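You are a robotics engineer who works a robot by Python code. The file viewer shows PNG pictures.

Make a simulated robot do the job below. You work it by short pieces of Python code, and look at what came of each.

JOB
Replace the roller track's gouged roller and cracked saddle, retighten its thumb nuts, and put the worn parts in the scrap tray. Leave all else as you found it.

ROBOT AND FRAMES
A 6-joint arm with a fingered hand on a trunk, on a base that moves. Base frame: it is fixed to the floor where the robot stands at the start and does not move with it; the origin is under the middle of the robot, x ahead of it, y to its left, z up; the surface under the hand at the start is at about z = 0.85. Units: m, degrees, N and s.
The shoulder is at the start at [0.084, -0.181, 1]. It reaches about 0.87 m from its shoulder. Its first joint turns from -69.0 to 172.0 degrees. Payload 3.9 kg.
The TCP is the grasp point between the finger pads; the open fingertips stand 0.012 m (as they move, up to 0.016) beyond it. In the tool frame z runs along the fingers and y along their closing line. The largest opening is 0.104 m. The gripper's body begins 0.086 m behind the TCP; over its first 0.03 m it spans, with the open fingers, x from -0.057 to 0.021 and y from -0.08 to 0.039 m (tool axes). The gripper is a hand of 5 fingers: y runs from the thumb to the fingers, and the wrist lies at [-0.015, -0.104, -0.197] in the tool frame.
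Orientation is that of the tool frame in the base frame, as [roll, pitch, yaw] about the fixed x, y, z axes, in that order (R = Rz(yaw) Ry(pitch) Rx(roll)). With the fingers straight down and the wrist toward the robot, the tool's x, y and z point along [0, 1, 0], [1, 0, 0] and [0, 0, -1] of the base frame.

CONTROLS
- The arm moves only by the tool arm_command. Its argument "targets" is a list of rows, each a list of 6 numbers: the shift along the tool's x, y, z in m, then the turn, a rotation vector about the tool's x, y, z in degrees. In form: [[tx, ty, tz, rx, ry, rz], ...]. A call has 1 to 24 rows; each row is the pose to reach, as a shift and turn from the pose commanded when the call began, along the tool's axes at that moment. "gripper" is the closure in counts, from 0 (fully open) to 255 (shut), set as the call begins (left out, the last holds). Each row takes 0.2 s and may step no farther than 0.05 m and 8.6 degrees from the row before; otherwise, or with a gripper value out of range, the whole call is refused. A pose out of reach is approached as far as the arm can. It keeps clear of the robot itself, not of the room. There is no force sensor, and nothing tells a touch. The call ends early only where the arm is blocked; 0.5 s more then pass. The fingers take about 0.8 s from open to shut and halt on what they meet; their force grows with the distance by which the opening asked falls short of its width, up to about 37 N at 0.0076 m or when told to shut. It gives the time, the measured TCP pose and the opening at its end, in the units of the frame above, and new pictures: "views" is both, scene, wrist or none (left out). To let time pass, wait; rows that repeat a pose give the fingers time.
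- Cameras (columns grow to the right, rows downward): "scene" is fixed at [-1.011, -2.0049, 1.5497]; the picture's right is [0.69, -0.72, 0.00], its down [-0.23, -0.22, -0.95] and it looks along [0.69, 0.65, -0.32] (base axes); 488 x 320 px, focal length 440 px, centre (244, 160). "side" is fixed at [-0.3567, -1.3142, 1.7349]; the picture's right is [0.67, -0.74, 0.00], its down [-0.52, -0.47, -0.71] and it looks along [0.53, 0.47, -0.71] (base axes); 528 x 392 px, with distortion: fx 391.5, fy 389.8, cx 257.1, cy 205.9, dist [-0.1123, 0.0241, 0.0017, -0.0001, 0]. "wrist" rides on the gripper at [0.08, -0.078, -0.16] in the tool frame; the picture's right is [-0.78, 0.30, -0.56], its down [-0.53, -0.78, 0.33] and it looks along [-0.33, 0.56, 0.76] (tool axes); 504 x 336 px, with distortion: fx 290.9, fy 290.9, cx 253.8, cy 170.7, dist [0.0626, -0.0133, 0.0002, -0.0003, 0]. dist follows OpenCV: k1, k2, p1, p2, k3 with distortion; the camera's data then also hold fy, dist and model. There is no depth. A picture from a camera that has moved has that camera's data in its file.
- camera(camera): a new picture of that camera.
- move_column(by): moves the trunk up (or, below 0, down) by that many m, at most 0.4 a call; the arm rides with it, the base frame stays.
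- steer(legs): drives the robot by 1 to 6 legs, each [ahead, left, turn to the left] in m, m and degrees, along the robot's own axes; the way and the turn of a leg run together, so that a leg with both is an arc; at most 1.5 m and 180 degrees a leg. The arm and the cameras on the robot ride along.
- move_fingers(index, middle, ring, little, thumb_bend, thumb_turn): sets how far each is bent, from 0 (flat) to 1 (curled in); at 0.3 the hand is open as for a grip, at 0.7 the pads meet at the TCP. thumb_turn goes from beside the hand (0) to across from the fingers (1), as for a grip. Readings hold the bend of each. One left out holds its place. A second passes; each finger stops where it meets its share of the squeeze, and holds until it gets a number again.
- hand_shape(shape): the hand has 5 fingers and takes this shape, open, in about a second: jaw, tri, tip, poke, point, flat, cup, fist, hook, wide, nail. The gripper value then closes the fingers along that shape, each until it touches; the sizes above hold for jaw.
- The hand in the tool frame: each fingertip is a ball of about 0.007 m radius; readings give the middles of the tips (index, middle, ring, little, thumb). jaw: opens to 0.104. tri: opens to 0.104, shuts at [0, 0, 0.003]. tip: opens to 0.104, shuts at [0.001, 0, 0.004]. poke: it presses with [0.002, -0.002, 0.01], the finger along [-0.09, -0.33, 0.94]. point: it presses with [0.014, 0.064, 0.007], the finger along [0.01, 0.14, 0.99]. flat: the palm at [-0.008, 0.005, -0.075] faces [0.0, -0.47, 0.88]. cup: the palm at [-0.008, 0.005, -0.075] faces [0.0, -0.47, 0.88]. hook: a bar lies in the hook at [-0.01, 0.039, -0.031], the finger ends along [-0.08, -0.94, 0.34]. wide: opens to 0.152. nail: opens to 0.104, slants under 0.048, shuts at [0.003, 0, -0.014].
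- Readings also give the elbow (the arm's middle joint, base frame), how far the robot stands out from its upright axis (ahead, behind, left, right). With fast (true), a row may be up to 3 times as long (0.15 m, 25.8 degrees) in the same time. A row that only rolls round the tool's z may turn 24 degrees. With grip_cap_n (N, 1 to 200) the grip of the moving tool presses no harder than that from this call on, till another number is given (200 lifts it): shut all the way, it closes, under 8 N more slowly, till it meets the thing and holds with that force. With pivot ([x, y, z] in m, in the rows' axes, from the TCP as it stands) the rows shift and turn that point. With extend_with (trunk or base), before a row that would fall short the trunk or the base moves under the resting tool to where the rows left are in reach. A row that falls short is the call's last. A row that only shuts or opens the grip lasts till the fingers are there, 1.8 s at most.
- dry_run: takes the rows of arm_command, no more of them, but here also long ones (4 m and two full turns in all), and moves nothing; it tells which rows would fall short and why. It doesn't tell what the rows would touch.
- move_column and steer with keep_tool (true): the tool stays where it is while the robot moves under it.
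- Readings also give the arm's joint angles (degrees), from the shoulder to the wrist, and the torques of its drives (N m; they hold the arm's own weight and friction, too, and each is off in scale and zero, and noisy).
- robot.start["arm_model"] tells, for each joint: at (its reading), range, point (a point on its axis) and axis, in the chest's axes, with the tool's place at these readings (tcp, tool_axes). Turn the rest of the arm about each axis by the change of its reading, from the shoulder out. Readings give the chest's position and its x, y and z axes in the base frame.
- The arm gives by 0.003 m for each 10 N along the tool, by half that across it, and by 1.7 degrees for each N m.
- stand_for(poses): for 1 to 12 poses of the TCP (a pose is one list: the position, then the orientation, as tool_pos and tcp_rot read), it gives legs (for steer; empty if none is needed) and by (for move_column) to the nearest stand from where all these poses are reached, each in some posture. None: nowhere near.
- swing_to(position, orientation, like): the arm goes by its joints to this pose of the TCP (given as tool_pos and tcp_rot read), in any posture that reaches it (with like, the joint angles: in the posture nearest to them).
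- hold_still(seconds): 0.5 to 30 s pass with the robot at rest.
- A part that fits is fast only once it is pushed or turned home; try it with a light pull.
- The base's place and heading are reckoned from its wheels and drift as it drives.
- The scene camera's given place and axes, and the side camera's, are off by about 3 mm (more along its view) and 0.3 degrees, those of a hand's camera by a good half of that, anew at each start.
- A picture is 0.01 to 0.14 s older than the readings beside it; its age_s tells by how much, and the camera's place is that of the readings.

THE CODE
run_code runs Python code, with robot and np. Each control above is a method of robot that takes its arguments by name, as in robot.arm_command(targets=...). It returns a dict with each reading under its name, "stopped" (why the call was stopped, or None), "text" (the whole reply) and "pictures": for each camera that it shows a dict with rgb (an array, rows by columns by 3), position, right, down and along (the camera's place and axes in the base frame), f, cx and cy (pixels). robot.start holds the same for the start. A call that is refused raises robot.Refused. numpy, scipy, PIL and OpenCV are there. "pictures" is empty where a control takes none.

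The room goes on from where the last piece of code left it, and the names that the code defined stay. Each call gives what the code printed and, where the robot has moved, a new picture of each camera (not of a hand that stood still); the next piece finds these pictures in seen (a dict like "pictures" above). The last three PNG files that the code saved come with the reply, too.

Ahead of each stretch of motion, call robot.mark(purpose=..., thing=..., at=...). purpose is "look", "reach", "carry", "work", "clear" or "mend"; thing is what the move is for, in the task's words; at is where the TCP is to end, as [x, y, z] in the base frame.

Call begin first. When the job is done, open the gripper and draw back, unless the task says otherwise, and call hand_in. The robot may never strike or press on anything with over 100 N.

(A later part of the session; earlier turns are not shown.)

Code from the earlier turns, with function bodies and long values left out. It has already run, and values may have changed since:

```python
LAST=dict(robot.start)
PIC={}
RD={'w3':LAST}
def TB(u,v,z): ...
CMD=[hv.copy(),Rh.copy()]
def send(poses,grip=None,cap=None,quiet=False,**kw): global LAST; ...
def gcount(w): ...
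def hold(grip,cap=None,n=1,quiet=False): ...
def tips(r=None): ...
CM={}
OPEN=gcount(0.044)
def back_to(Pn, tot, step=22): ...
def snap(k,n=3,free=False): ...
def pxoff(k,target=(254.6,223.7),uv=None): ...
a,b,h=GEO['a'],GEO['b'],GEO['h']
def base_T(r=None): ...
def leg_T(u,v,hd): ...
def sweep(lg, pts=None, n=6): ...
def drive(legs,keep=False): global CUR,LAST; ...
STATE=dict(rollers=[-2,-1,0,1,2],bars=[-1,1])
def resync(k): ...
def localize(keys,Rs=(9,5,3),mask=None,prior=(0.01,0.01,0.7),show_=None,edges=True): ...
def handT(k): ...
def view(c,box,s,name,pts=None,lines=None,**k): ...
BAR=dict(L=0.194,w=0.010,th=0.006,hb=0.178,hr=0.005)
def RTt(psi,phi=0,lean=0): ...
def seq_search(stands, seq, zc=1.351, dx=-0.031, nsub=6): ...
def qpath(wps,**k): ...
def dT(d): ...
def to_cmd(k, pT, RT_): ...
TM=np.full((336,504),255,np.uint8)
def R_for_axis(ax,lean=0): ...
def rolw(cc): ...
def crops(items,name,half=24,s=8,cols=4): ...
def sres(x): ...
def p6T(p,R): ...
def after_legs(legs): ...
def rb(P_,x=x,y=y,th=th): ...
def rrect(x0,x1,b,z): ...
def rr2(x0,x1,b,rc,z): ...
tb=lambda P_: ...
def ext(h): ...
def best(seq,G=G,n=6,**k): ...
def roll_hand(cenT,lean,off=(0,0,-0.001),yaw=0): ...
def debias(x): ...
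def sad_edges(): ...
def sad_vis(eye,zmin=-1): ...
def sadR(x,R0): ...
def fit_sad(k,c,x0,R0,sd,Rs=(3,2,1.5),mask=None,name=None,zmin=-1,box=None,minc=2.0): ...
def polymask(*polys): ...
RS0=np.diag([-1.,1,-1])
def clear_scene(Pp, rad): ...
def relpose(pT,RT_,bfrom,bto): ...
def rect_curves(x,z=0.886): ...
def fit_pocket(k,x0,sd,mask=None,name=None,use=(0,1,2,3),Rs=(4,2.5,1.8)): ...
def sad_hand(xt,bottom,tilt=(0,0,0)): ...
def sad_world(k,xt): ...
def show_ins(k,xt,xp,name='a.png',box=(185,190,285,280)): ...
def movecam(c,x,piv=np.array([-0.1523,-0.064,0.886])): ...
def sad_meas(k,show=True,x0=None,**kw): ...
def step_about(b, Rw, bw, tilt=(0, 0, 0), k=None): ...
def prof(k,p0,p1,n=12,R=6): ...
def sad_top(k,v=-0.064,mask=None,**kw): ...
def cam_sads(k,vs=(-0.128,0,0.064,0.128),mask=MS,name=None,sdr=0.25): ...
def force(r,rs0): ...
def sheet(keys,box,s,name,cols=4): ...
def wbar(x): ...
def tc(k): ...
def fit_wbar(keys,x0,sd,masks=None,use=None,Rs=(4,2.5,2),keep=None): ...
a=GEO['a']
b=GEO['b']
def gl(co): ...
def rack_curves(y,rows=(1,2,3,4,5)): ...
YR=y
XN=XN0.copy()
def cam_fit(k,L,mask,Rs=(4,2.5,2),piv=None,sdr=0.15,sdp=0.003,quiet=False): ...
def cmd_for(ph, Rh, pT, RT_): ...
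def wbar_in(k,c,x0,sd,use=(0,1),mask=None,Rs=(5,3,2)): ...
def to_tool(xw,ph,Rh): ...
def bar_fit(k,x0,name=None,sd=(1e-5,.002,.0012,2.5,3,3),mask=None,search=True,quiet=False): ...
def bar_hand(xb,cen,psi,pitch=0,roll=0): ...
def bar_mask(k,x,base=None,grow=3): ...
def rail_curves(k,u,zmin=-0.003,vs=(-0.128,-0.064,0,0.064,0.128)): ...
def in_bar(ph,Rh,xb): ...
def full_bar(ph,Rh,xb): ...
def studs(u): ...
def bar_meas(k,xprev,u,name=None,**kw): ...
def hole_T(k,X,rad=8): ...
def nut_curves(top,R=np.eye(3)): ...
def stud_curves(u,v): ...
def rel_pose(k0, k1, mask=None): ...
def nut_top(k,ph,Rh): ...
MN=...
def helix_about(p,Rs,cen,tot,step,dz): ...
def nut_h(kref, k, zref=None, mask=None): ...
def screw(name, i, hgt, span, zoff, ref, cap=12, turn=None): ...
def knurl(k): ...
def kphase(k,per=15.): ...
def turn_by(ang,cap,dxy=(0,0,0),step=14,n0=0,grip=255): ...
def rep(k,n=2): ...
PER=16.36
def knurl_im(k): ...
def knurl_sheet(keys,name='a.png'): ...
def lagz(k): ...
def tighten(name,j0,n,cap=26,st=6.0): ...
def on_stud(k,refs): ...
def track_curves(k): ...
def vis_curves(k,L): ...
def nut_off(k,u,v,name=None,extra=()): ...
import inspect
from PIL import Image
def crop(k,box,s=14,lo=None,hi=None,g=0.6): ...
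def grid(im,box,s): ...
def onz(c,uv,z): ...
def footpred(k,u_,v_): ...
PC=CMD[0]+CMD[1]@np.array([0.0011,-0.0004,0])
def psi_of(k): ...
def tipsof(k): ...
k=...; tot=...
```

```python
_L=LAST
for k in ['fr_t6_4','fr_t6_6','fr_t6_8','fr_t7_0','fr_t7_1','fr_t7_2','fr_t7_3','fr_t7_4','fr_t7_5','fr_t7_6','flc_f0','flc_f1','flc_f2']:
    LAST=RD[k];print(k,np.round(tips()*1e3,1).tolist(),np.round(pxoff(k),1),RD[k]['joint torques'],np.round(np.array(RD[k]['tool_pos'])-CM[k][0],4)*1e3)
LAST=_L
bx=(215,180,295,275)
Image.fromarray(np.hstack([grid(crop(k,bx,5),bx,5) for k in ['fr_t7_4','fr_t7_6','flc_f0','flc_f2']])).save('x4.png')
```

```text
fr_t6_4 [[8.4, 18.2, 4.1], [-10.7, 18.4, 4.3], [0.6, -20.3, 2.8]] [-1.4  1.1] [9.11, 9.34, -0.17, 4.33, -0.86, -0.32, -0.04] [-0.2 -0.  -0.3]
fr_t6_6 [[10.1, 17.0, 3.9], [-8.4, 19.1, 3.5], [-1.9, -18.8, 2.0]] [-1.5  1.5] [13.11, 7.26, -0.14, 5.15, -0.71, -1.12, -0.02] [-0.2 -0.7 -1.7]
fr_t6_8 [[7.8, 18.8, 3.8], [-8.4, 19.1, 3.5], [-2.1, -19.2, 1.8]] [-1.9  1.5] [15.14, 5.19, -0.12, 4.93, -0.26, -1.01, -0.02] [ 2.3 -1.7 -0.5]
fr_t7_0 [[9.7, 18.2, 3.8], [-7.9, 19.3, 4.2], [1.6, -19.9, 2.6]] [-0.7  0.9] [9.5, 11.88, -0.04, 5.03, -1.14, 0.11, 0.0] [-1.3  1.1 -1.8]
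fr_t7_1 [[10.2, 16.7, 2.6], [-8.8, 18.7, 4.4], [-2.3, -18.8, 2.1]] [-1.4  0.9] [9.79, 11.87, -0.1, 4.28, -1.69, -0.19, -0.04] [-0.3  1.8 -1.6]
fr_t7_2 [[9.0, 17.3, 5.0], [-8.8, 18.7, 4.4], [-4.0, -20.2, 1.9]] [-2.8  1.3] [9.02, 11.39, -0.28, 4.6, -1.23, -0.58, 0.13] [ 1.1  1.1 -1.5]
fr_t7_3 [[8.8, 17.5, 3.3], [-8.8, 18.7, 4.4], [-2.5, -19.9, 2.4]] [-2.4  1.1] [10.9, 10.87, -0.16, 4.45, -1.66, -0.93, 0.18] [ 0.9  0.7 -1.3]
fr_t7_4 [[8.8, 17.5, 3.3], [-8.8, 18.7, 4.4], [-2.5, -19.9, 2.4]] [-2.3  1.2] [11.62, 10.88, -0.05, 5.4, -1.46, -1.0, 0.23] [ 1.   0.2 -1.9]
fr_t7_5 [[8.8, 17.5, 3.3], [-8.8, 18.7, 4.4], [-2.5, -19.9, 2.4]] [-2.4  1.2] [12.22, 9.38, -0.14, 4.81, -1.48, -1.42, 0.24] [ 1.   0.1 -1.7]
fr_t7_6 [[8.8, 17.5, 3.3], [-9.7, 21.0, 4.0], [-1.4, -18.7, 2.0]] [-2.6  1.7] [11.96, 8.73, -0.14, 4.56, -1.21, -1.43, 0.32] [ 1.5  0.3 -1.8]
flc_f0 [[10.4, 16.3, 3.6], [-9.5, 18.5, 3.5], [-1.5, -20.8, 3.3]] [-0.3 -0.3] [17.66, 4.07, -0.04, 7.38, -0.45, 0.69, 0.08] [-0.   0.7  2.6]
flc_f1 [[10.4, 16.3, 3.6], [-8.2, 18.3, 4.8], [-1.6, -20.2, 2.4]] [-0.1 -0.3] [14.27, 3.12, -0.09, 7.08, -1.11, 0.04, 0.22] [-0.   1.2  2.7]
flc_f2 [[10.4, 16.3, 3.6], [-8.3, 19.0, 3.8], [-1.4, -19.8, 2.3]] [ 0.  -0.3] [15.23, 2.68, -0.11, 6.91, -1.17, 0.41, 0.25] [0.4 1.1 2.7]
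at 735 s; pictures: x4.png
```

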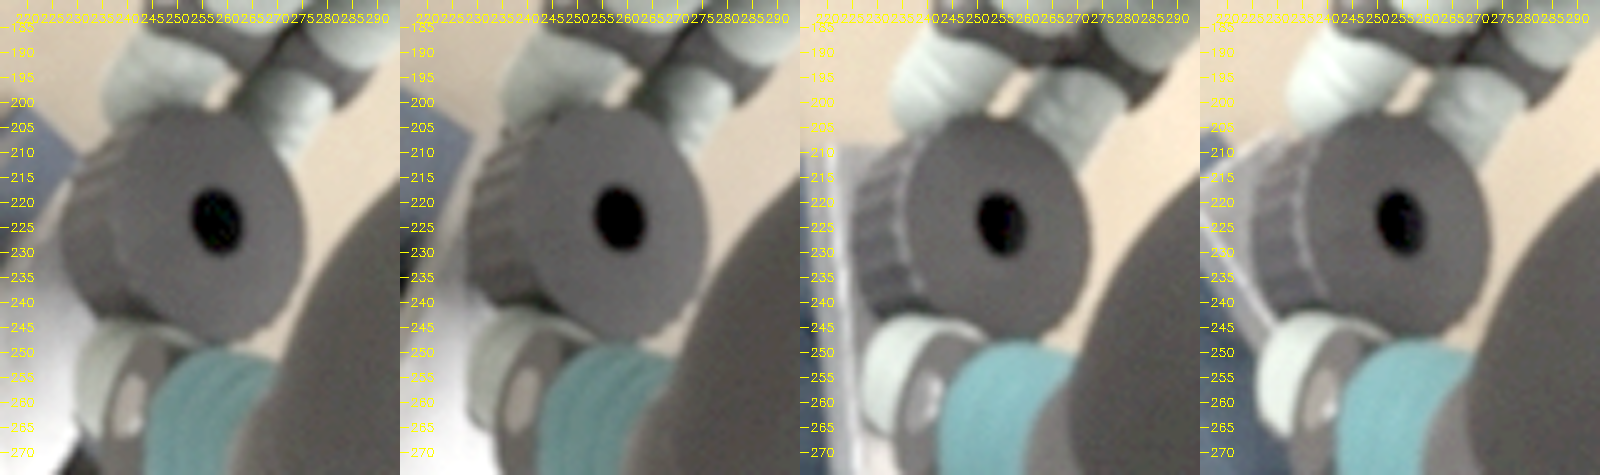

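```python
def dk(k0,k1):
    d=kphase(k1,PER)[0]-kphase(k0,PER)[0];return round((d+PER/2+2)%PER-PER/2-2,1)
for i in (3,4):
    r=turn_by(-8,26,step=8.3);tot+=8;k='flc_f%d'%i;rep(k);L_=lagz(k);sl=dk('flc_f%d'%(i-1),k);print('  tot',tot,'lag',L_,'slip',sl)
    if L_>1.05 or LAST['joint torques'][-1]>0.40 or sl<-3: break
```

```text
flc_f3 735.7 off [-0.4 -0.4] knurl (3.6, 1.76) J7 [-1.69, 0.02, 0.29] lag [ 0.3 -0.3  0.8] w 0.0193 [[8.8, 17.1, 4.1], [-9.5, 19.1, 3.6], [-1.4, -19.8, 2.3]]
  tot 89 lag 0.8 slip 0.3
flc_f4 736.6 off [-2.1 -0.7] knurl (2.3, 1.39) J7 [-2.52, -1.72, -0.33] lag [ 0.8 -0.3  0.8] w 0.0185 [[6.7, 14.2, 3.9], [-8.6, 18.3, 4.8], [14.8, -6.6, -2.0]]
  tot 97 lag 0.84 slip -1.3
at 737 s; pictures: scene, wrist, side
```

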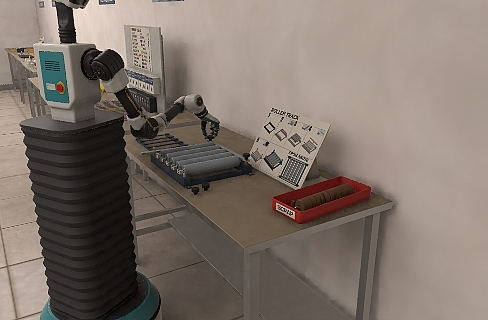

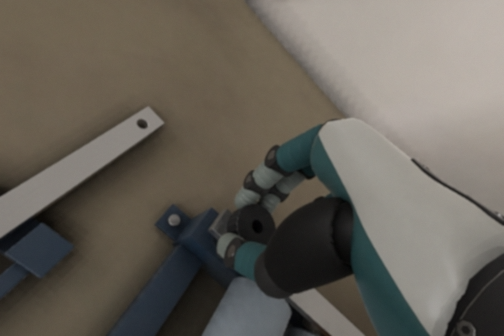

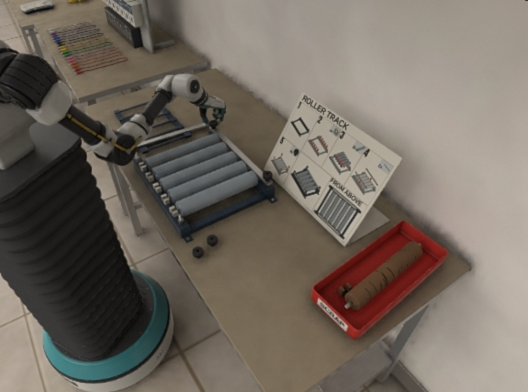

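```python
robot.mark(purpose='work',thing='far left thumb nut',at=[float(PC[0]),float(PC[1]),0.931])
hold(OPEN,26,quiet=True)
back_to(np.r_[PC[:2],0.931],60,step=14);rep('flc_u7');print(lagz('flc_u7'),np.round(handT('flc_u7')[0],4),np.round((LAST['tool_pos']-CMD[0])*1e3,1),hole_T('flc_u7',np.array([a,b,h])))
```

```text
flc_u7 740.1 off [-0.9  1.2] knurl (-1.9, 3.08) J7 [-0.11, 0.44, 0.05] lag [0.2 0.1 0. ] w 0.0457 [[7.9, 29.2, 3.9], [-9.5, 30.0, 4.4], [-0.3, -29.6, 2.1]]
0.0 [0.1525 0.1756 0.9327] [-0.6 -0.   1.7] (array([0.1533, 0.1759]), array([256.2484, 222.816 ]))
at 740 s; pictures: scene, wrist, side
```

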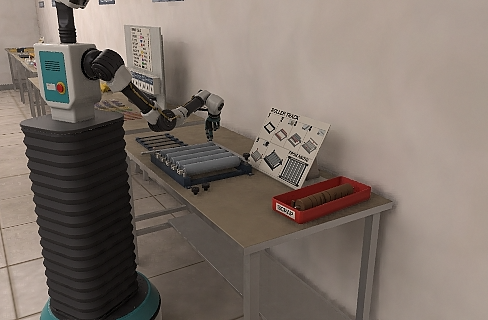

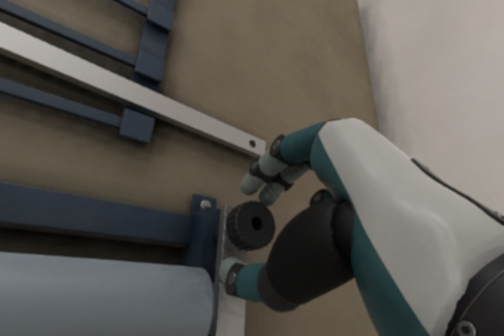

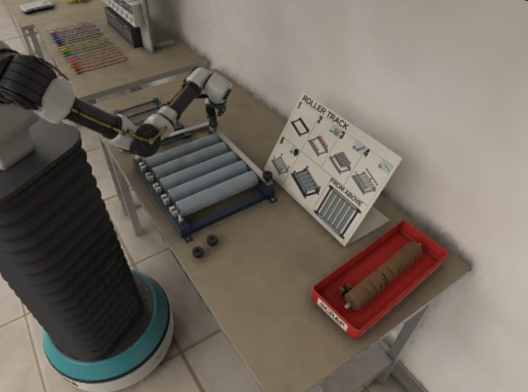

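```python
r=turn_by(-16,26,step=8.3,n0=1);rep('flc_g0');print(lagz('flc_g0'),dk('flc_u7','flc_g0'))
if LAST['joint torques'][-1]<0.36 and lagz('flc_g0')<0.8:
    r=turn_by(-7,26,step=8.3);rep('flc_g1');print(lagz('flc_g1'),dk('flc_g0','flc_g1'))
```

```text
flc_g0 742.5 off [-4.  1.] knurl (-2.1, 2.71) J7 [-1.73, 0.93, -0.05] lag [0.7 0.1 0.4] w 0.0212 [[8.4, 14.6, 4.3], [-8.9, 19.9, 4.1], [-4.7, -19.6, 2.1]]
0.41 -0.2
flc_g1 743.4 off [-3.8  1.6] knurl (7.6, 2.59) J7 [-1.38, 1.07, 0.24] lag [0.9 0.1 0.4] w 0.021 [[8.4, 14.6, 4.3], [-10.0, 19.5, 3.9], [-4.9, -19.0, 2.1]]
0.47 -6.7
at 743 s; pictures: scene, wrist, side
```

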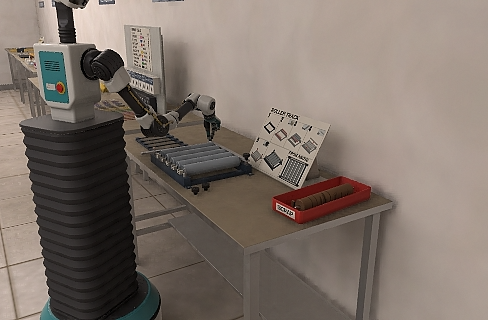

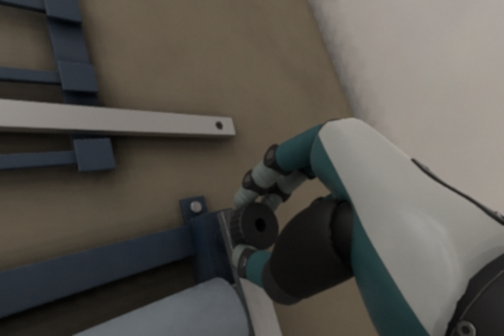

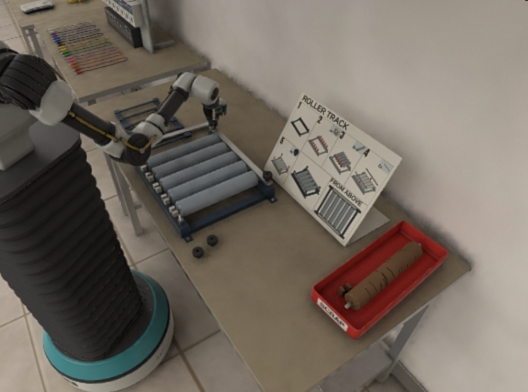

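```python
for i in (2,3):
    r=turn_by(-6,26,step=8.3);k='flc_g%d'%i;rep(k);L_=lagz(k);print(L_,dk('flc_g%d'%(i-1),k))
    if LAST['joint torques'][-1]>0.34 or L_>0.75 or tips()[2][0]>-0.002: break
```

```text
flc_g2 744.4 off [-6.4  1.4] knurl (-5.3, 1.06) J7 [-2.65, -0.55, -0.21] lag [ 0.7 -0.2  0.5] w 0.0184 [[8.0, 10.0, 1.8], [-10.8, 14.4, 2.3], [14.1, 5.5, -6.1]]
0.55 3.5
at 744 s; pictures: scene, wrist, side
```

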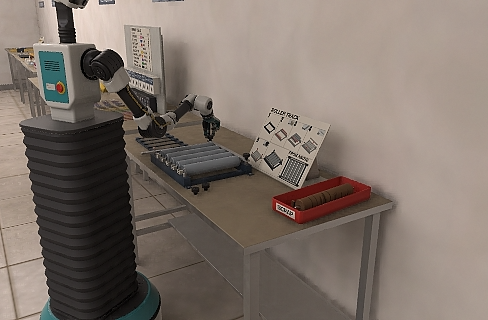

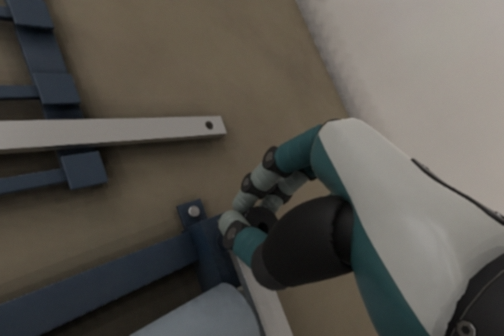

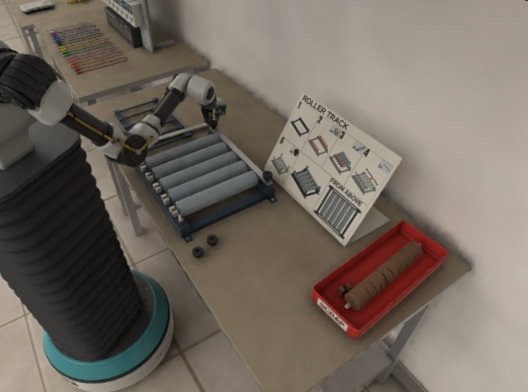

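```python
for k in PIC:
    if RD[k]['clock']<260 and (k.startswith('w') or k.startswith('fl_') or k.startswith('nr_') or k.startswith('fr_')):
        try:
            ph=handT(k)[0]
            if ph[2]<0.945 and k in CM: print(k,RD[k]['clock'],np.round(ph,3),'psi',psi_of(k),'lag',lagz(k),'J',RD[k]['joint torques'][4:],'w',RD[k]['grip_width'],'kn',kphase(k,PER),np.round(tips(RD[k])[2]*1e3,1))
            elif ph[2]<0.945: print(k,RD[k]['clock'],np.round(ph,3),'psi',psi_of(k),'J',RD[k]['joint torques'][4:],'w',RD[k]['grip_width'],'kn',kphase(k,PER),np.round(tips(RD[k])[2]*1e3,1))
        except Exception as e: print(k,e)
```

```text
Traceback (most recent call last):
  File "code352", line 2, in <module>
    if RD[k]['clock']<260 and (k.startswith('w') or k.startswith('fl_') or k.startswith('nr_') or k.startswith('fr_')):
       ~~^^^
KeyError: 'w1'
at 744 s; pictures: none, as the robot has not moved
```

```python
for k in PIC:
    if k in RD and RD[k]['clock']<260 and (k.startswith('w') or k.startswith('fl_') or k.startswith('nr_') or k.startswith('fr_')):
        try:
            ph=handT(k)[0]
            if ph[2]<0.945: print(k,RD[k]['clock'],np.round(ph,3),'psi',psi_of(k),'lag',lagz(k) if k in CM else None,'J',RD[k]['joint torques'][4:],'w',RD[k]['grip_width'],'kn',kphase(k,PER),np.round(tips(RD[k])[2]*1e3,1))
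        except Exception as e: print(k,e)
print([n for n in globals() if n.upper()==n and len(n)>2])
```

```text
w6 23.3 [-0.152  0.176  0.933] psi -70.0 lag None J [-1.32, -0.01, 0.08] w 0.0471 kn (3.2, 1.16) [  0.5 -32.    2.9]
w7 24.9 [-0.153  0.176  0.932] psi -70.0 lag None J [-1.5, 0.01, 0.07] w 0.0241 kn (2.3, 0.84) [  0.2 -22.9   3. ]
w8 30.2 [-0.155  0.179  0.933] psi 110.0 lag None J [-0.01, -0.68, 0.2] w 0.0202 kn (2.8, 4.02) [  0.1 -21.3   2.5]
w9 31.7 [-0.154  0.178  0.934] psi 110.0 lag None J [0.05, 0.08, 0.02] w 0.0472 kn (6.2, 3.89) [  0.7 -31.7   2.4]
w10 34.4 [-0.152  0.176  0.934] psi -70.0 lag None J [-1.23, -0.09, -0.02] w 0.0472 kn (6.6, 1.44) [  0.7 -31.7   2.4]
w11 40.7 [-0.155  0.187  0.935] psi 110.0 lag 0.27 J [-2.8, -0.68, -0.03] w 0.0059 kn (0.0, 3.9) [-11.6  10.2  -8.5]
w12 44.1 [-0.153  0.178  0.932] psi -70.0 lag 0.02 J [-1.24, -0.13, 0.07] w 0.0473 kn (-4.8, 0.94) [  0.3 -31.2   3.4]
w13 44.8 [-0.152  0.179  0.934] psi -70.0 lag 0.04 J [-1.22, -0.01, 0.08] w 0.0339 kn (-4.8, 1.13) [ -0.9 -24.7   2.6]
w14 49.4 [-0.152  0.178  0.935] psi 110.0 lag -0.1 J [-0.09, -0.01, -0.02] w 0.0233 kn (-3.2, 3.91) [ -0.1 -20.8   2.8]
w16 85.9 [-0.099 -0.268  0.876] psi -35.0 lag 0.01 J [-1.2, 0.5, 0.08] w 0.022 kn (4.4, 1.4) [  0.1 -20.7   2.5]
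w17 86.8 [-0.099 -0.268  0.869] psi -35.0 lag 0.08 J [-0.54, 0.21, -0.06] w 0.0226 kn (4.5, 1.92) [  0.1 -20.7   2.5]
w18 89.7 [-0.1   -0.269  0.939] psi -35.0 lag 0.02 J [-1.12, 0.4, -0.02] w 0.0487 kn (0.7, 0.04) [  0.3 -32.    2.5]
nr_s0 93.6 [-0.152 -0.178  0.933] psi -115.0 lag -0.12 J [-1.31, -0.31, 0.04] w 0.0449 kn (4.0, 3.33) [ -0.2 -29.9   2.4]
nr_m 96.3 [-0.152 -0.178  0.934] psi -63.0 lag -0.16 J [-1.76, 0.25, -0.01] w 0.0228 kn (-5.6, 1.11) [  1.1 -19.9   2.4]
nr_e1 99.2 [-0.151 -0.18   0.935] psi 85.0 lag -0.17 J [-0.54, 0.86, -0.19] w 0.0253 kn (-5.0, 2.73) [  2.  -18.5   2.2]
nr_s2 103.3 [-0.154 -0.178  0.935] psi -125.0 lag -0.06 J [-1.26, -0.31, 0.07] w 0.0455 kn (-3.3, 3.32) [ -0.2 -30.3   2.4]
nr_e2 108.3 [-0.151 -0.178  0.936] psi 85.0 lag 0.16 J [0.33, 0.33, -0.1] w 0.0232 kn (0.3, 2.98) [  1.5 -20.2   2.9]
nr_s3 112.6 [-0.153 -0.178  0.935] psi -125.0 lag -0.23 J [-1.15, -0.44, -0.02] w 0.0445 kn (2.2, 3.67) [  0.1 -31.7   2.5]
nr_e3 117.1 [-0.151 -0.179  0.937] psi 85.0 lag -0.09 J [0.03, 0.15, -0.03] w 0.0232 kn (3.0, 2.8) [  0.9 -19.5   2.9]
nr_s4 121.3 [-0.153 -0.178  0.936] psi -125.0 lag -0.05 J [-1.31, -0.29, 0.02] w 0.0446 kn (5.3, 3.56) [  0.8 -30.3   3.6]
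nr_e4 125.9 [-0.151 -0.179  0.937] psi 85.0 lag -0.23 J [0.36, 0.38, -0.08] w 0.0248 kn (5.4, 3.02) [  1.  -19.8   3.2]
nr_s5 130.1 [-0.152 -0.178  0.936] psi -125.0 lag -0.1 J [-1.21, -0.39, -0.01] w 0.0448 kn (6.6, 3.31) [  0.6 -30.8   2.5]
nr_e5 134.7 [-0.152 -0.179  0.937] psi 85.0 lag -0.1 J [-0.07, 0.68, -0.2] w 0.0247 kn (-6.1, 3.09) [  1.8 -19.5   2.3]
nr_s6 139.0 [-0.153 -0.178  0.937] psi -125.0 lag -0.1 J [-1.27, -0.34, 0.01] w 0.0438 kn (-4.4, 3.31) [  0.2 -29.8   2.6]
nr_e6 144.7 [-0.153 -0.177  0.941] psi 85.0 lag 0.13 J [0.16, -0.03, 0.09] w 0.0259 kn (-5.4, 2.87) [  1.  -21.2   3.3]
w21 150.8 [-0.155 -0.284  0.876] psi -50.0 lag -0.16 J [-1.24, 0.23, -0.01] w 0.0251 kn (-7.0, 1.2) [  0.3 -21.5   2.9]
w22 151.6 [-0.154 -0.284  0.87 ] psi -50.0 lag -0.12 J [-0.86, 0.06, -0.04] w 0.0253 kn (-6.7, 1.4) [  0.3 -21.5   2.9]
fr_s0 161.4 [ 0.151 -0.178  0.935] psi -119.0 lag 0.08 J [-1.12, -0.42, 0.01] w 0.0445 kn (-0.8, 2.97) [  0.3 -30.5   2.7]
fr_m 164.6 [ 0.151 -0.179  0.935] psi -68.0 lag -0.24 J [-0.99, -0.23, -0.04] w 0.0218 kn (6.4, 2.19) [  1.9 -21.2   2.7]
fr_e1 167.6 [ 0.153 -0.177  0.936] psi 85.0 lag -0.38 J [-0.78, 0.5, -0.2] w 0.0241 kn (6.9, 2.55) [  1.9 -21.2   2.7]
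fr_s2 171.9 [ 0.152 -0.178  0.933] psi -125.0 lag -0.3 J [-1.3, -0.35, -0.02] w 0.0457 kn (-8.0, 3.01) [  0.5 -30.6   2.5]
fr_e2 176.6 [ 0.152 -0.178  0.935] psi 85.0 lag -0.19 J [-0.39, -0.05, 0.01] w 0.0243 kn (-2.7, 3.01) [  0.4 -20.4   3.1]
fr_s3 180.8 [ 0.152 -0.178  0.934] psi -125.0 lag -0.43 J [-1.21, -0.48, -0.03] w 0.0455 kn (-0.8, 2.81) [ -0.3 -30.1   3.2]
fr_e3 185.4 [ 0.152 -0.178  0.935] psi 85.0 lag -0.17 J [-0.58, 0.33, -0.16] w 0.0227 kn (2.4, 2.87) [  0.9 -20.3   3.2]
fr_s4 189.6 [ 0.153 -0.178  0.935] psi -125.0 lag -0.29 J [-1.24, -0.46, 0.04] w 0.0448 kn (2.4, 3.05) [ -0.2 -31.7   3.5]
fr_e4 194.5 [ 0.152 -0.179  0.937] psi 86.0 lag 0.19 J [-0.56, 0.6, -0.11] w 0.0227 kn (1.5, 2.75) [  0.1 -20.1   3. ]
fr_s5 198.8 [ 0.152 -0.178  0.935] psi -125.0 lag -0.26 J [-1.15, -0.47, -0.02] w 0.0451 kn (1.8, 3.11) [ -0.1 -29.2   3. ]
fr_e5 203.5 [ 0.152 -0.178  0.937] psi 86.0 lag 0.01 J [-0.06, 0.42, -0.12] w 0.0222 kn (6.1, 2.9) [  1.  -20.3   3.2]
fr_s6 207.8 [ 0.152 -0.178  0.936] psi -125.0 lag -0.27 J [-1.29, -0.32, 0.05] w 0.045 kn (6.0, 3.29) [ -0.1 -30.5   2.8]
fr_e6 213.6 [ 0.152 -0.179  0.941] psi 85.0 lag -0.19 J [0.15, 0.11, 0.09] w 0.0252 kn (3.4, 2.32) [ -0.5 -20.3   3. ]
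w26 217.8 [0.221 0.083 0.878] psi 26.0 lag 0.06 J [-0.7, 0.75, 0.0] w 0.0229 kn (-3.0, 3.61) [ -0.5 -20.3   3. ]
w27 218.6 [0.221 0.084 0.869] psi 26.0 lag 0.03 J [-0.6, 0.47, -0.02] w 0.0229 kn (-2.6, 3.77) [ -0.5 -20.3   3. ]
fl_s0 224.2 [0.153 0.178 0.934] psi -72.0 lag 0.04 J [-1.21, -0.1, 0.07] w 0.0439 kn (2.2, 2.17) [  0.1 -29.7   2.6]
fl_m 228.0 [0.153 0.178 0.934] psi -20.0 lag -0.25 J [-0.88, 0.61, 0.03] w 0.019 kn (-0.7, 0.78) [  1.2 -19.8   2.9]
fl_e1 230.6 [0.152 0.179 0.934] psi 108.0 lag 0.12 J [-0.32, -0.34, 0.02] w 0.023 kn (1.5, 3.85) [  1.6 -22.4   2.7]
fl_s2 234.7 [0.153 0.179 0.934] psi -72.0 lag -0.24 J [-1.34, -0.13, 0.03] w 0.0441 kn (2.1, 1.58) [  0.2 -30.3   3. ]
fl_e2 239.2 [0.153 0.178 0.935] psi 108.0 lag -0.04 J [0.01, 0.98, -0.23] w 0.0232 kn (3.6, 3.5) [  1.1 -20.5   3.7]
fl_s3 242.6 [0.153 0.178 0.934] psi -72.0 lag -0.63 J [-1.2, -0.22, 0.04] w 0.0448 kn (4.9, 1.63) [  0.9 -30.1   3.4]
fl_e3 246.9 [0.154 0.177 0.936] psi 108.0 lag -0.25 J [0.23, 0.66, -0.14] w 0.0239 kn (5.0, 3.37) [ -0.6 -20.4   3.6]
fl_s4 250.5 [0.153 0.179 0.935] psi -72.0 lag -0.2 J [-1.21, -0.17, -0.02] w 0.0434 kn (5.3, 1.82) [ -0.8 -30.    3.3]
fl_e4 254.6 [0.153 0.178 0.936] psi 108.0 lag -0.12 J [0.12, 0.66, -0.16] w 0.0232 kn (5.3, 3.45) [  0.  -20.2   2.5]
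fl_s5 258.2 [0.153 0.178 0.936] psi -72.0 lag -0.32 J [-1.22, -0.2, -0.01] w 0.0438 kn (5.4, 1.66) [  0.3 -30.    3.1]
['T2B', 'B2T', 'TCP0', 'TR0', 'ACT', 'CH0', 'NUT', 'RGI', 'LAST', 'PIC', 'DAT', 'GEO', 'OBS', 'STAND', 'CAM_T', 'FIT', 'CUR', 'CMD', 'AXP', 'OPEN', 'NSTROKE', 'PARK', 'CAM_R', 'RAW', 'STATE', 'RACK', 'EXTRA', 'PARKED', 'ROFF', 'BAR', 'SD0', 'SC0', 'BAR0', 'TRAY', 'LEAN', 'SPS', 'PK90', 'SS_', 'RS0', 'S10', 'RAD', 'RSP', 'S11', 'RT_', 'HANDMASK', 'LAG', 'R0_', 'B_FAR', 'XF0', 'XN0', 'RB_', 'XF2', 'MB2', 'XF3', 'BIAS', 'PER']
at 744 s; pictures: none, as the robot has not moved
```

```python
robot.mark(purpose='clear',thing='far left thumb nut',at=[float(PC[0]),float(PC[1]),0.975])
p=CMD[0].copy();R=CMD[1].copy()
r=send([(p,R),(p+[0,0,0.012],R),(p+[0,0,0.032],R),(p+[0,0,0.044],R)],grip=gcount(0.046))
snap('n14',3);view(tc('n14'),(0,0,504,336),3,'x1.png',lines=wbar(XN)[:3])
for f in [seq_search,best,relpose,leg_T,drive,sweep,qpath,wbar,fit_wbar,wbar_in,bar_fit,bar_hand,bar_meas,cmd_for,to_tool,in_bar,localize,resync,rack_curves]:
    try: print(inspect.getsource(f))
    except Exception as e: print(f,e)
print(XN,YR)
```

```text
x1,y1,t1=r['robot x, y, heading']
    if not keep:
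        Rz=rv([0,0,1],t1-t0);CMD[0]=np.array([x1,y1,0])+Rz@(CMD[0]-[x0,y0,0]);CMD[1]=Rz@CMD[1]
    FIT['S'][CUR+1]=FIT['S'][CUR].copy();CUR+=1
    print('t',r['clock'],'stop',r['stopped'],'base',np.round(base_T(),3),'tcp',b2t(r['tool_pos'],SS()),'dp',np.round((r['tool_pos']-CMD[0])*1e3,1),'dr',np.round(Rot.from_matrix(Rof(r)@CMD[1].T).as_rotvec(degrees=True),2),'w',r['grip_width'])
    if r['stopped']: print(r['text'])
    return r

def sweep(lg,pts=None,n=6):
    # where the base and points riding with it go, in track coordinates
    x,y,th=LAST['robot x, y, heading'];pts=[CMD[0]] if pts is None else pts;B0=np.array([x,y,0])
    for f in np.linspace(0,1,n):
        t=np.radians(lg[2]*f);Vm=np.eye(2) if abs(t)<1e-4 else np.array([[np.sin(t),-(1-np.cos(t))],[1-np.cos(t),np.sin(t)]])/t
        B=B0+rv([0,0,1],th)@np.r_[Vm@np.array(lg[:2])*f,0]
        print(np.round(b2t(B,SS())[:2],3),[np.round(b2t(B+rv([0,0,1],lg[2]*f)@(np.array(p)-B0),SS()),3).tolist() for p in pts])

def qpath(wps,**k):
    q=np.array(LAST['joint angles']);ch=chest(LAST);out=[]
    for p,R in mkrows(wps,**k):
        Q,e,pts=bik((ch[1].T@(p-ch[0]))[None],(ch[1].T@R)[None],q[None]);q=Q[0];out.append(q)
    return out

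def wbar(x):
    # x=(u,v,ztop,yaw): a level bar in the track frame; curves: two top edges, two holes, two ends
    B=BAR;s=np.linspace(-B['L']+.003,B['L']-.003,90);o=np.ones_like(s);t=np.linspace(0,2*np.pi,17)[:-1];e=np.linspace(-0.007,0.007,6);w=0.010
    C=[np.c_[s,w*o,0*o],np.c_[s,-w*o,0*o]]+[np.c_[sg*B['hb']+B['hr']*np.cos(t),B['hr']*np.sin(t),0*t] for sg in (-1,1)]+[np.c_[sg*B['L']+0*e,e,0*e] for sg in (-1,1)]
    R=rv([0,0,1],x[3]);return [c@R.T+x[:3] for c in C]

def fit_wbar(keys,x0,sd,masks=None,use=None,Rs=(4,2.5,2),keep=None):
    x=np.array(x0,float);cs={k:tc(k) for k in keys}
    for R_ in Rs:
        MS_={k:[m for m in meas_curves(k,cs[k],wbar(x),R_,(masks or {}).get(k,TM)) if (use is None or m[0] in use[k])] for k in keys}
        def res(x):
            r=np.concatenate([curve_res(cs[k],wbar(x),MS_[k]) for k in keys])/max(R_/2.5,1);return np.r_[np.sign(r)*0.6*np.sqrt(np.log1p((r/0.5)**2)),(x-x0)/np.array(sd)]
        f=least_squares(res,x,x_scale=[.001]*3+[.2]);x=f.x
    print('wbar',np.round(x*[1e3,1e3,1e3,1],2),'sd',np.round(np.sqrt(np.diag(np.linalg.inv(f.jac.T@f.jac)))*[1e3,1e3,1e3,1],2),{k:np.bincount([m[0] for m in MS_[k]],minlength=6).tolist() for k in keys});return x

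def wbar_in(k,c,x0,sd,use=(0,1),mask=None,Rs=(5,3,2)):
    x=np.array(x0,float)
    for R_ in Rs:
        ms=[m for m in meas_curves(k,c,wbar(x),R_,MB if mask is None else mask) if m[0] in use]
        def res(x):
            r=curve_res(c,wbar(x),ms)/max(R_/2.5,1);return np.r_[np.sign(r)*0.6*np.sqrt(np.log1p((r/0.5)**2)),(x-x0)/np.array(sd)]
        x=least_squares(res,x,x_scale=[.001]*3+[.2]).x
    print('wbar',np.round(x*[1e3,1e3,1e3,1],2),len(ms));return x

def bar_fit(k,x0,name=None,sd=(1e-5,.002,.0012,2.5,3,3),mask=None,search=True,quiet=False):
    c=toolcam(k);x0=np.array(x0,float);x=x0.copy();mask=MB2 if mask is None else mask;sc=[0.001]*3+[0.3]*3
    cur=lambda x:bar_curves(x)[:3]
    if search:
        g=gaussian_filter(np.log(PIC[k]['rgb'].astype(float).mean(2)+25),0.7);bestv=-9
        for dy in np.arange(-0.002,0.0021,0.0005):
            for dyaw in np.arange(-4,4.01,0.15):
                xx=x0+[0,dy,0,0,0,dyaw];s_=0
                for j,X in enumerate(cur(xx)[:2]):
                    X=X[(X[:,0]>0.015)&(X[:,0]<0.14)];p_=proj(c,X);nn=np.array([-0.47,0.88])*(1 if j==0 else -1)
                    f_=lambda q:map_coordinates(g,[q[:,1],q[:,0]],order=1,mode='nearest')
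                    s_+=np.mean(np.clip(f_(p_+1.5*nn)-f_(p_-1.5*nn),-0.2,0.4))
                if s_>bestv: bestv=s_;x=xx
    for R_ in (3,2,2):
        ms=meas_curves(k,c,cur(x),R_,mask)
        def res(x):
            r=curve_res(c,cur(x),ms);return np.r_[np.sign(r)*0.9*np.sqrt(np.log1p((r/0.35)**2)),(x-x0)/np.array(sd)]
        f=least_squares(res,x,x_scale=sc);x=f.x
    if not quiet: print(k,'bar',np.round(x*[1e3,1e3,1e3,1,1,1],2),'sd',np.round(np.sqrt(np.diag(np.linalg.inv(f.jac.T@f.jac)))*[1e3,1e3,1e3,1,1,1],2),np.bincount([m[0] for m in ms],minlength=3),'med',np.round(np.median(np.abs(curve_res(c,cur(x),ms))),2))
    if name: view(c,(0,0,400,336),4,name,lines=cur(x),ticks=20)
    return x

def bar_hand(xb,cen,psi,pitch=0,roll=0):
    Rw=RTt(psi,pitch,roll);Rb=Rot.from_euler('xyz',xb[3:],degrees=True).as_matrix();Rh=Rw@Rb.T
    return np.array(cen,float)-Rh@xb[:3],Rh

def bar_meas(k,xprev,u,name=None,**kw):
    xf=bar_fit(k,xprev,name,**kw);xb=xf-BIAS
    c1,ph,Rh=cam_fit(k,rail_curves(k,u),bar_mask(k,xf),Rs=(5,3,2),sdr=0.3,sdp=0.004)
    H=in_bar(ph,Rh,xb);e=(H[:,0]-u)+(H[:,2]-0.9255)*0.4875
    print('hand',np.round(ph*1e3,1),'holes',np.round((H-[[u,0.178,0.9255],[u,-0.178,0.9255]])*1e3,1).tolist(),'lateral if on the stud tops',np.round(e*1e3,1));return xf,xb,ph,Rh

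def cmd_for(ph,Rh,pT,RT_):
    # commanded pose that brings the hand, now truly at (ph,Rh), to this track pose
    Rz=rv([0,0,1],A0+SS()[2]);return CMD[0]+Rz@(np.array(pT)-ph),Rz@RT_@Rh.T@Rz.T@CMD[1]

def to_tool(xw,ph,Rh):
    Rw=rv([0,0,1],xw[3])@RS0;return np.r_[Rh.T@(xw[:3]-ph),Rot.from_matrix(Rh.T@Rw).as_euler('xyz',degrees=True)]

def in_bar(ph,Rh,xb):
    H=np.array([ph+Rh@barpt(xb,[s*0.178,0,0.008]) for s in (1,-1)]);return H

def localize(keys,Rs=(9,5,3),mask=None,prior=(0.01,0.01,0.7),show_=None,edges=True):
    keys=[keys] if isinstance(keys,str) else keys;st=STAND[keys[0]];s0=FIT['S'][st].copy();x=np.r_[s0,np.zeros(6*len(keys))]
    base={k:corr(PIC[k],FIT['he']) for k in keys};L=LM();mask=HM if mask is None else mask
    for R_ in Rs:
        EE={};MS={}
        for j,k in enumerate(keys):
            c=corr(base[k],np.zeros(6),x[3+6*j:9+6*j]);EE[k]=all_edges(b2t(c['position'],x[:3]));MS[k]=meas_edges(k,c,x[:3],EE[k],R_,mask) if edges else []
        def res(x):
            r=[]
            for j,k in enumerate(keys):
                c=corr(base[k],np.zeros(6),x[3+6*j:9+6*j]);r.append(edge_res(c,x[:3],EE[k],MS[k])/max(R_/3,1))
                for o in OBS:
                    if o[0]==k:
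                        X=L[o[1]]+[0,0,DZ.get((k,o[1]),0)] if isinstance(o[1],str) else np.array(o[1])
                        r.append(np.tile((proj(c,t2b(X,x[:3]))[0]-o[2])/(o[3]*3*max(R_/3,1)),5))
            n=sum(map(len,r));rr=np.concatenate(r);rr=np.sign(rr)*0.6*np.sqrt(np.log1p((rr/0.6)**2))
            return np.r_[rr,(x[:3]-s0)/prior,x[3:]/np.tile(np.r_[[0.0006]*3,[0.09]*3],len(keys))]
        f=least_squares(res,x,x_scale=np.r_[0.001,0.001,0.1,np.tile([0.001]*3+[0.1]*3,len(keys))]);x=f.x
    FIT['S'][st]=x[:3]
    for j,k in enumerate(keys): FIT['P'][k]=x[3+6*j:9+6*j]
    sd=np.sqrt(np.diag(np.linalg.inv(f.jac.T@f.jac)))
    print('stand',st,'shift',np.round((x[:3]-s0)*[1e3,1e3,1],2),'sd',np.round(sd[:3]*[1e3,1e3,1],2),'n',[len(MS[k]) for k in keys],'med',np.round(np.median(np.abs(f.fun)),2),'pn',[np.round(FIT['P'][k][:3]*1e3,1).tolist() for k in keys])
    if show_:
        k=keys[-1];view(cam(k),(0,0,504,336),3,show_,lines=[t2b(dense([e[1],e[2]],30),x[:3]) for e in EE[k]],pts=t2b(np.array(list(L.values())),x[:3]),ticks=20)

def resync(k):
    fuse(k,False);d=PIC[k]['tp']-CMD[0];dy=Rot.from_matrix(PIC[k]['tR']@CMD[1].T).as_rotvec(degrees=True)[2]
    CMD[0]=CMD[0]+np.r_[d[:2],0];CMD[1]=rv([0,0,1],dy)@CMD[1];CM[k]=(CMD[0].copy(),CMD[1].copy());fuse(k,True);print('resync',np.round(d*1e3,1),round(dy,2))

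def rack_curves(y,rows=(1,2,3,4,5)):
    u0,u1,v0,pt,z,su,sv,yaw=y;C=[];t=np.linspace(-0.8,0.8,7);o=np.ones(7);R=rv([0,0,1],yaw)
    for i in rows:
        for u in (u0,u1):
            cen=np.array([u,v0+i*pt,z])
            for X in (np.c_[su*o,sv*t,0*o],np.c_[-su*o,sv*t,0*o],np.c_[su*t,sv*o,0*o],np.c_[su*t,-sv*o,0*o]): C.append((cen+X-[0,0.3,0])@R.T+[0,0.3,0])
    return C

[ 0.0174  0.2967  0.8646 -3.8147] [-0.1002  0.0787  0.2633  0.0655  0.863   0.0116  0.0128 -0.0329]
at 746 s; pictures: scene, wrist, side, x1.png
```

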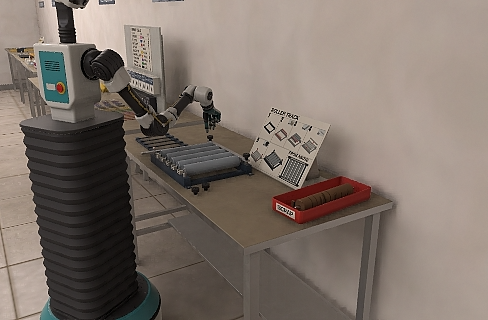

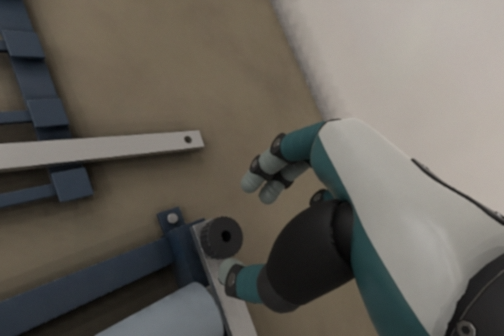

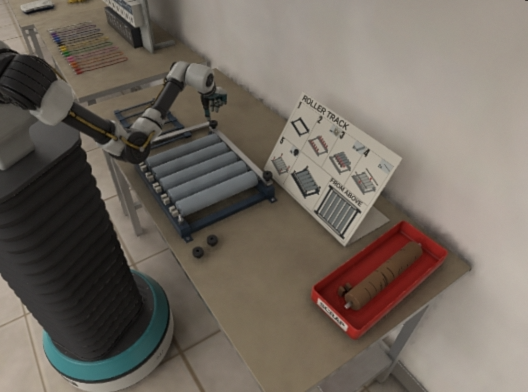

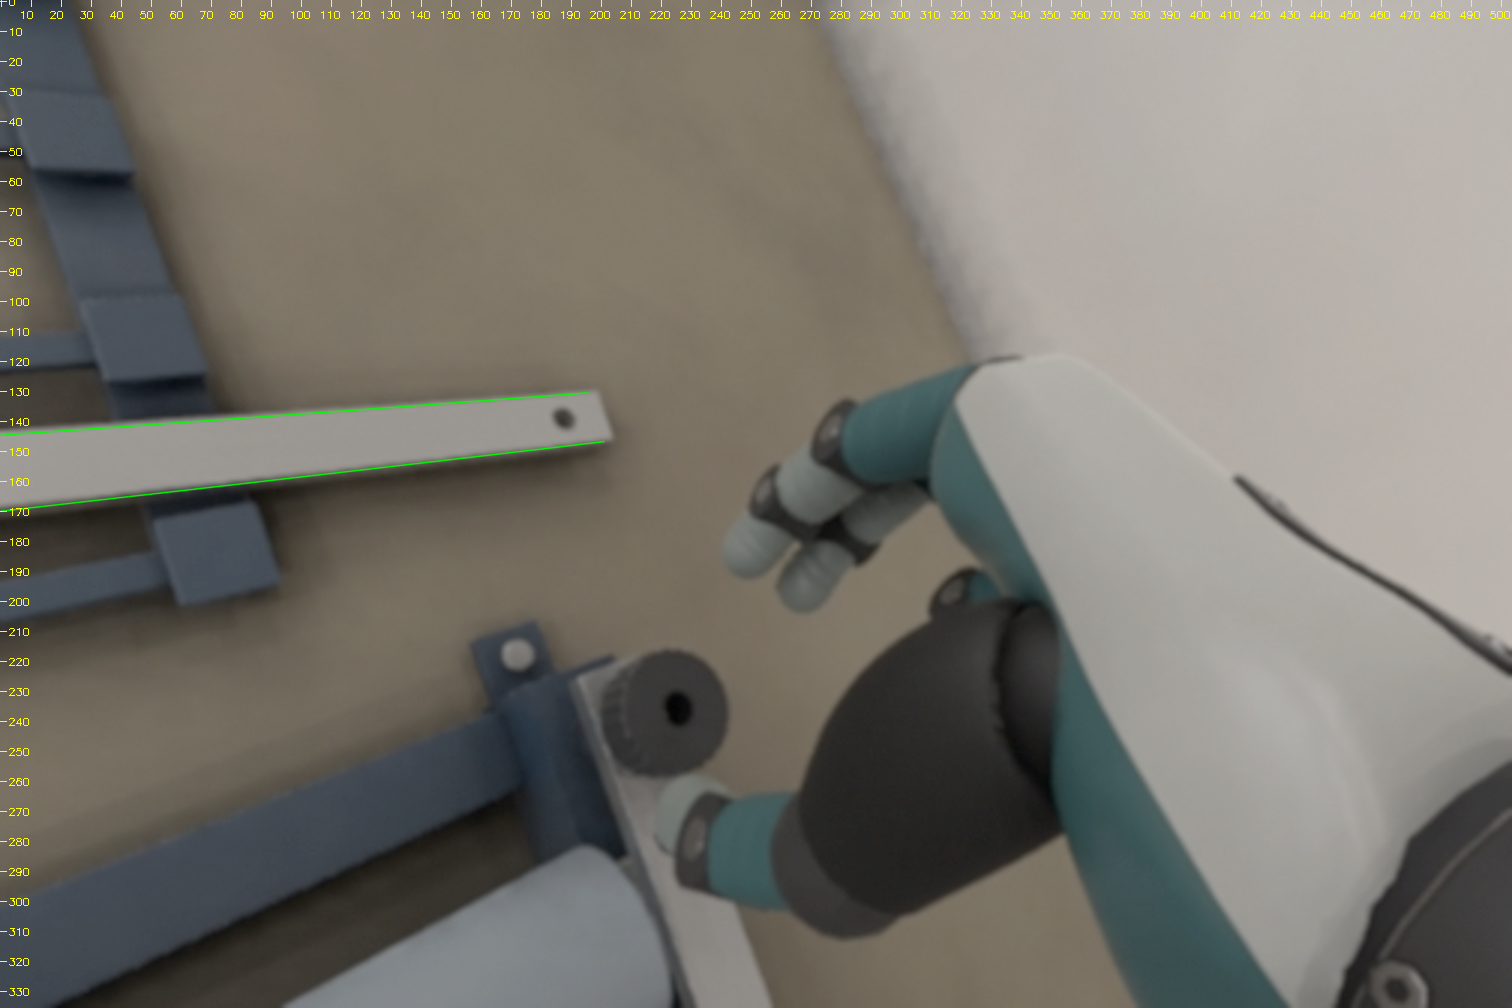

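```python
print(BAR,RS0,STATE,base_T())
XN2=fit_wbar(['n14','flc_f0','flc_t5a','flc_u7','n13','n9'],XN,[.003,.003,.002,1.5],masks={k:MN for k in ['n14','flc_f0','flc_t5a','flc_u7','n13','n9']})
```

```text
{'L': 0.194, 'w': 0.0102, 'th': 0.0076, 'hb': 0.178, 'hr': 0.0044} [[-1.  0.  0.]
 [ 0.  1.  0.]
 [ 0.  0. -1.]] {'rollers': [-2, -1, 0, 1, 2], 'bars': [1], 'rack': []} (np.float64(-0.4904175520742608), np.float64(0.1295381751893955), np.float64(30.02476295648287))
wbar [ 20.55 297.95 861.87  -3.86] sd [0.29 0.2  0.27 0.05] {'n14': [33, 40, 0, 9, 0, 6], 'flc_f0': [29, 46, 0, 12, 0, 6], 'flc_t5a': [22, 32, 0, 16, 0, 0], 'flc_u7': [55, 51, 0, 10, 0, 1], 'n13': [25, 46, 0, 0, 0, 0], 'n9': [49, 0, 0, 0, 0, 0]}
at 746 s; pictures: none, as the robot has not moved
```

```python
GG=np.array([[u,v,hd] for u in np.arange(-0.80,-0.45,0.03) for v in np.arange(0.0,0.48,0.04) for hd in range(-10,50,6)])
pk=np.array([0.019,0.297,0.863])
seqB=[(pk+[0,0,0.05],RTt(86,0,-2)),(pk,RTt(86,0,-2)),(pk+[0,0,0.10],RTt(86,0,-2)),(np.array([-0.07,0.15,0.96]),RTt(43,0,-2)),(np.array([-a,0,0.96]),RTt(0,0,-2)),(np.array([-a,0,0.928]),RTt(0,0,-2))]
wB=best(seqB,G=GG,n=8)
print(len(GG),(wB>5).sum())
for S_ in [(-0.767,0.158,26),(-0.49,0.13,30),(-0.57,0.2,20),(-0.72,0.2,20),(-0.68,0.2,26)]:
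    w,Qs,Es=seq_search([S_],seqB);print(S_,w,np.round(Qs[0]).astype(int).tolist())
```

```text
[-0.56  0.32  8.  ] 18.1 [[42, -1, 57, 37, -89, -75], [44, -1, 43, 38, -80, -81], [42, -1, 66, 37, -96, -69], [9, 18, 112, 38, -84, -24], [-28, 56, 126, 20, -55, 47], [-25, 45, 121, 18, -55, 37]] elz 1.05
[-0.56  0.28 14.  ] 14.6 [[38, 1, 64, 38, -88, -69], [39, 1, 52, 38, -80, -75], [39, 1, 72, 38, -95, -64], [4, 19, 116, 35, -81, -17], [-42, 67, 129, 7, -51, 72], [-32, 47, 125, 10, -55, 50]] elz 1.04
[-0.59  0.24 20.  ] 14.2 [[42, 4, 56, 39, -83, -68], [45, 3, 41, 40, -74, -75], [42, 4, 65, 39, -90, -62], [6, 20, 114, 32, -80, -13], [-35, 56, 130, 9, -60, 64], [-30, 43, 125, 7, -60, 52]] elz 1.05
[-0.53  0.32  2.  ] 14.2 [[39, -8, 61, 32, -92, -76], [41, -8, 49, 33, -83, -81], [40, -9, 69, 32, -99, -71], [10, 9, 113, 32, -90, -30], [-20, 41, 128, 21, -64, 29], [-20, 35, 123, 19, -62, 23]] elz 1.03
[-0.56  0.28  8.  ] 14.0 [[43, -6, 54, 34, -86, -73], [47, -5, 39, 35, -77, -80], [43, -6, 63, 33, -94, -68], [11, 9, 111, 29, -87, -26], [-19, 37, 128, 16, -69, 32], [-19, 31, 124, 13, -65, 27]] elz 1.04
[-0.53  0.36  2.  ] 13.8 [[39, -4, 63, 36, -94, -77], [40, -3, 51, 36, -86, -83], [39, -4, 71, 36, -101, -71], [8, 18, 112, 41, -86, -28], [-29, 59, 124, 24, -50, 42], [-24, 48, 120, 24, -52, 31]] elz 1.05
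[-0.53  0.36 -4.  ] 12.3 [[44, -10, 53, 32, -92, -81], [47, -9, 37, 33, -82, -88], [44, -10, 62, 32, -100, -76], [14, 8, 107, 35, -91, -36], [-11, 37, 122, 28, -67, 16], [-11, 33, 118, 25, -64, 12]] elz 1.04
[-0.53  0.4  -4.  ] 12.0 [[44, -5, 53, 35, -94, -83], [48, -5, 37, 36, -83, -90], [44, -6, 63, 36, -101, -77], [14, 16, 106, 43, -89, -36], [-14, 49, 118, 35, -58, 20], [-13, 42, 114, 32, -57, 14]] elz 1.05
1440 52
(-0.767, 0.158, 26) [-99.] [[70, 7, 9, 37, -63, -72], [67, 6, 9, 36, -63, -77], [72, 6, 9, 36, -68, -75], [90, 15, -34, 44, -29, -66], [103, 24, -71, 33, 10, -34], [96, 22, -69, 20, 13, -18]]
(-0.49, 0.13, 30) [-0.8014] [[24, -3, 86, 29, -86, -51], [23, -3, 78, 29, -78, -56], [26, -3, 93, 28, -93, -47], [-7, -3, 131, 6, -85, -13], [-37, 1, 145, -19, -74, 31], [-39, 1, 139, -20, -67, 33]]
(-0.57, 0.2, 20) [10.2788] [[40, -1, 59, 34, -83, -65], [42, -1, 47, 36, -74, -71], [41, -1, 68, 34, -90, -60], [6, 9, 116, 23, -84, -16], [-25, 31, 134, 3, -74, 42], [-25, 26, 129, 1, -69, 39]]
(-0.72, 0.2, 20) [-99.] [[65, 3, 17, 38, -66, -76], [61, 2, 17, 38, -62, -79], [69, 3, 17, 37, -70, -75], [95, 13, -44, 52, -27, -79], [104, 42, -79, 159, -16, -182], [98, 39, -75, 153, -17, -171]]
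(-0.68, 0.2, 26) [-99.] [[69, 8, 7, 42, -65, -81], [65, 7, 7, 42, -62, -83], [73, 8, 7, 41, -68, -79], [101, 22, -59, 65, -22, -98], [107, 57, -92, 166, -26, -199], [100, 52, -87, 159, -27, -186]]
at 746 s; pictures: none, as the robot has not moved
```

```python
lg=leg_T(-0.58,0.225,20);print(lg);sweep(lg)
w,Qs,Es=seq_search([(-0.58,0.225,20)],seqB);print(w,np.round(Qs[0]).astype(int).tolist())
robot.mark(purpose='reach',thing='near keeper bar',at=[float(x) for x in TB(0.019,0.297,0.863)])
r=drive([lg]);snap('q1',3);resync('q1');localize('q1',mask=TM,show_='x1.png')
```

```text
[-0.04087059300590286, 0.12454459726602064, -10.024762956482874]
[-0.49  0.13] [[0.153, 0.177, 0.975]]
[-0.51   0.147] [[0.135, 0.172, 0.975]]
[-0.528  0.166] [[0.117, 0.168, 0.975]]
[-0.546  0.185] [[0.099, 0.164, 0.975]]
[-0.563  0.205] [[0.08, 0.162, 0.975]]
[-0.58   0.225] [[0.062, 0.159, 0.975]]
[12.0954] [[41, 2, 58, 37, -83, -66], [43, 2, 45, 38, -75, -73], [41, 2, 67, 37, -90, -61], [5, 16, 115, 28, -81, -13], [-31, 46, 132, 7, -66, 55], [-29, 37, 127, 5, -64, 47]]
t 748.4 stop None base [-0.583  0.228 19.825] tcp [0.0599 0.1601 0.9767] dp [ 0.8 -0.5  1.8] dr [0.41 0.01 0.02] w 0.0478
resync [ 1.4 -1.   2. ] 0.0
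stand 12 shift [ 0.14 -1.5  -0.03] sd [1.11 0.81 0.17] n [65] med 0.33 pn [[-0.0, 0.0, 0.2]]
at 748 s; pictures: scene, wrist, side, x1.png
```

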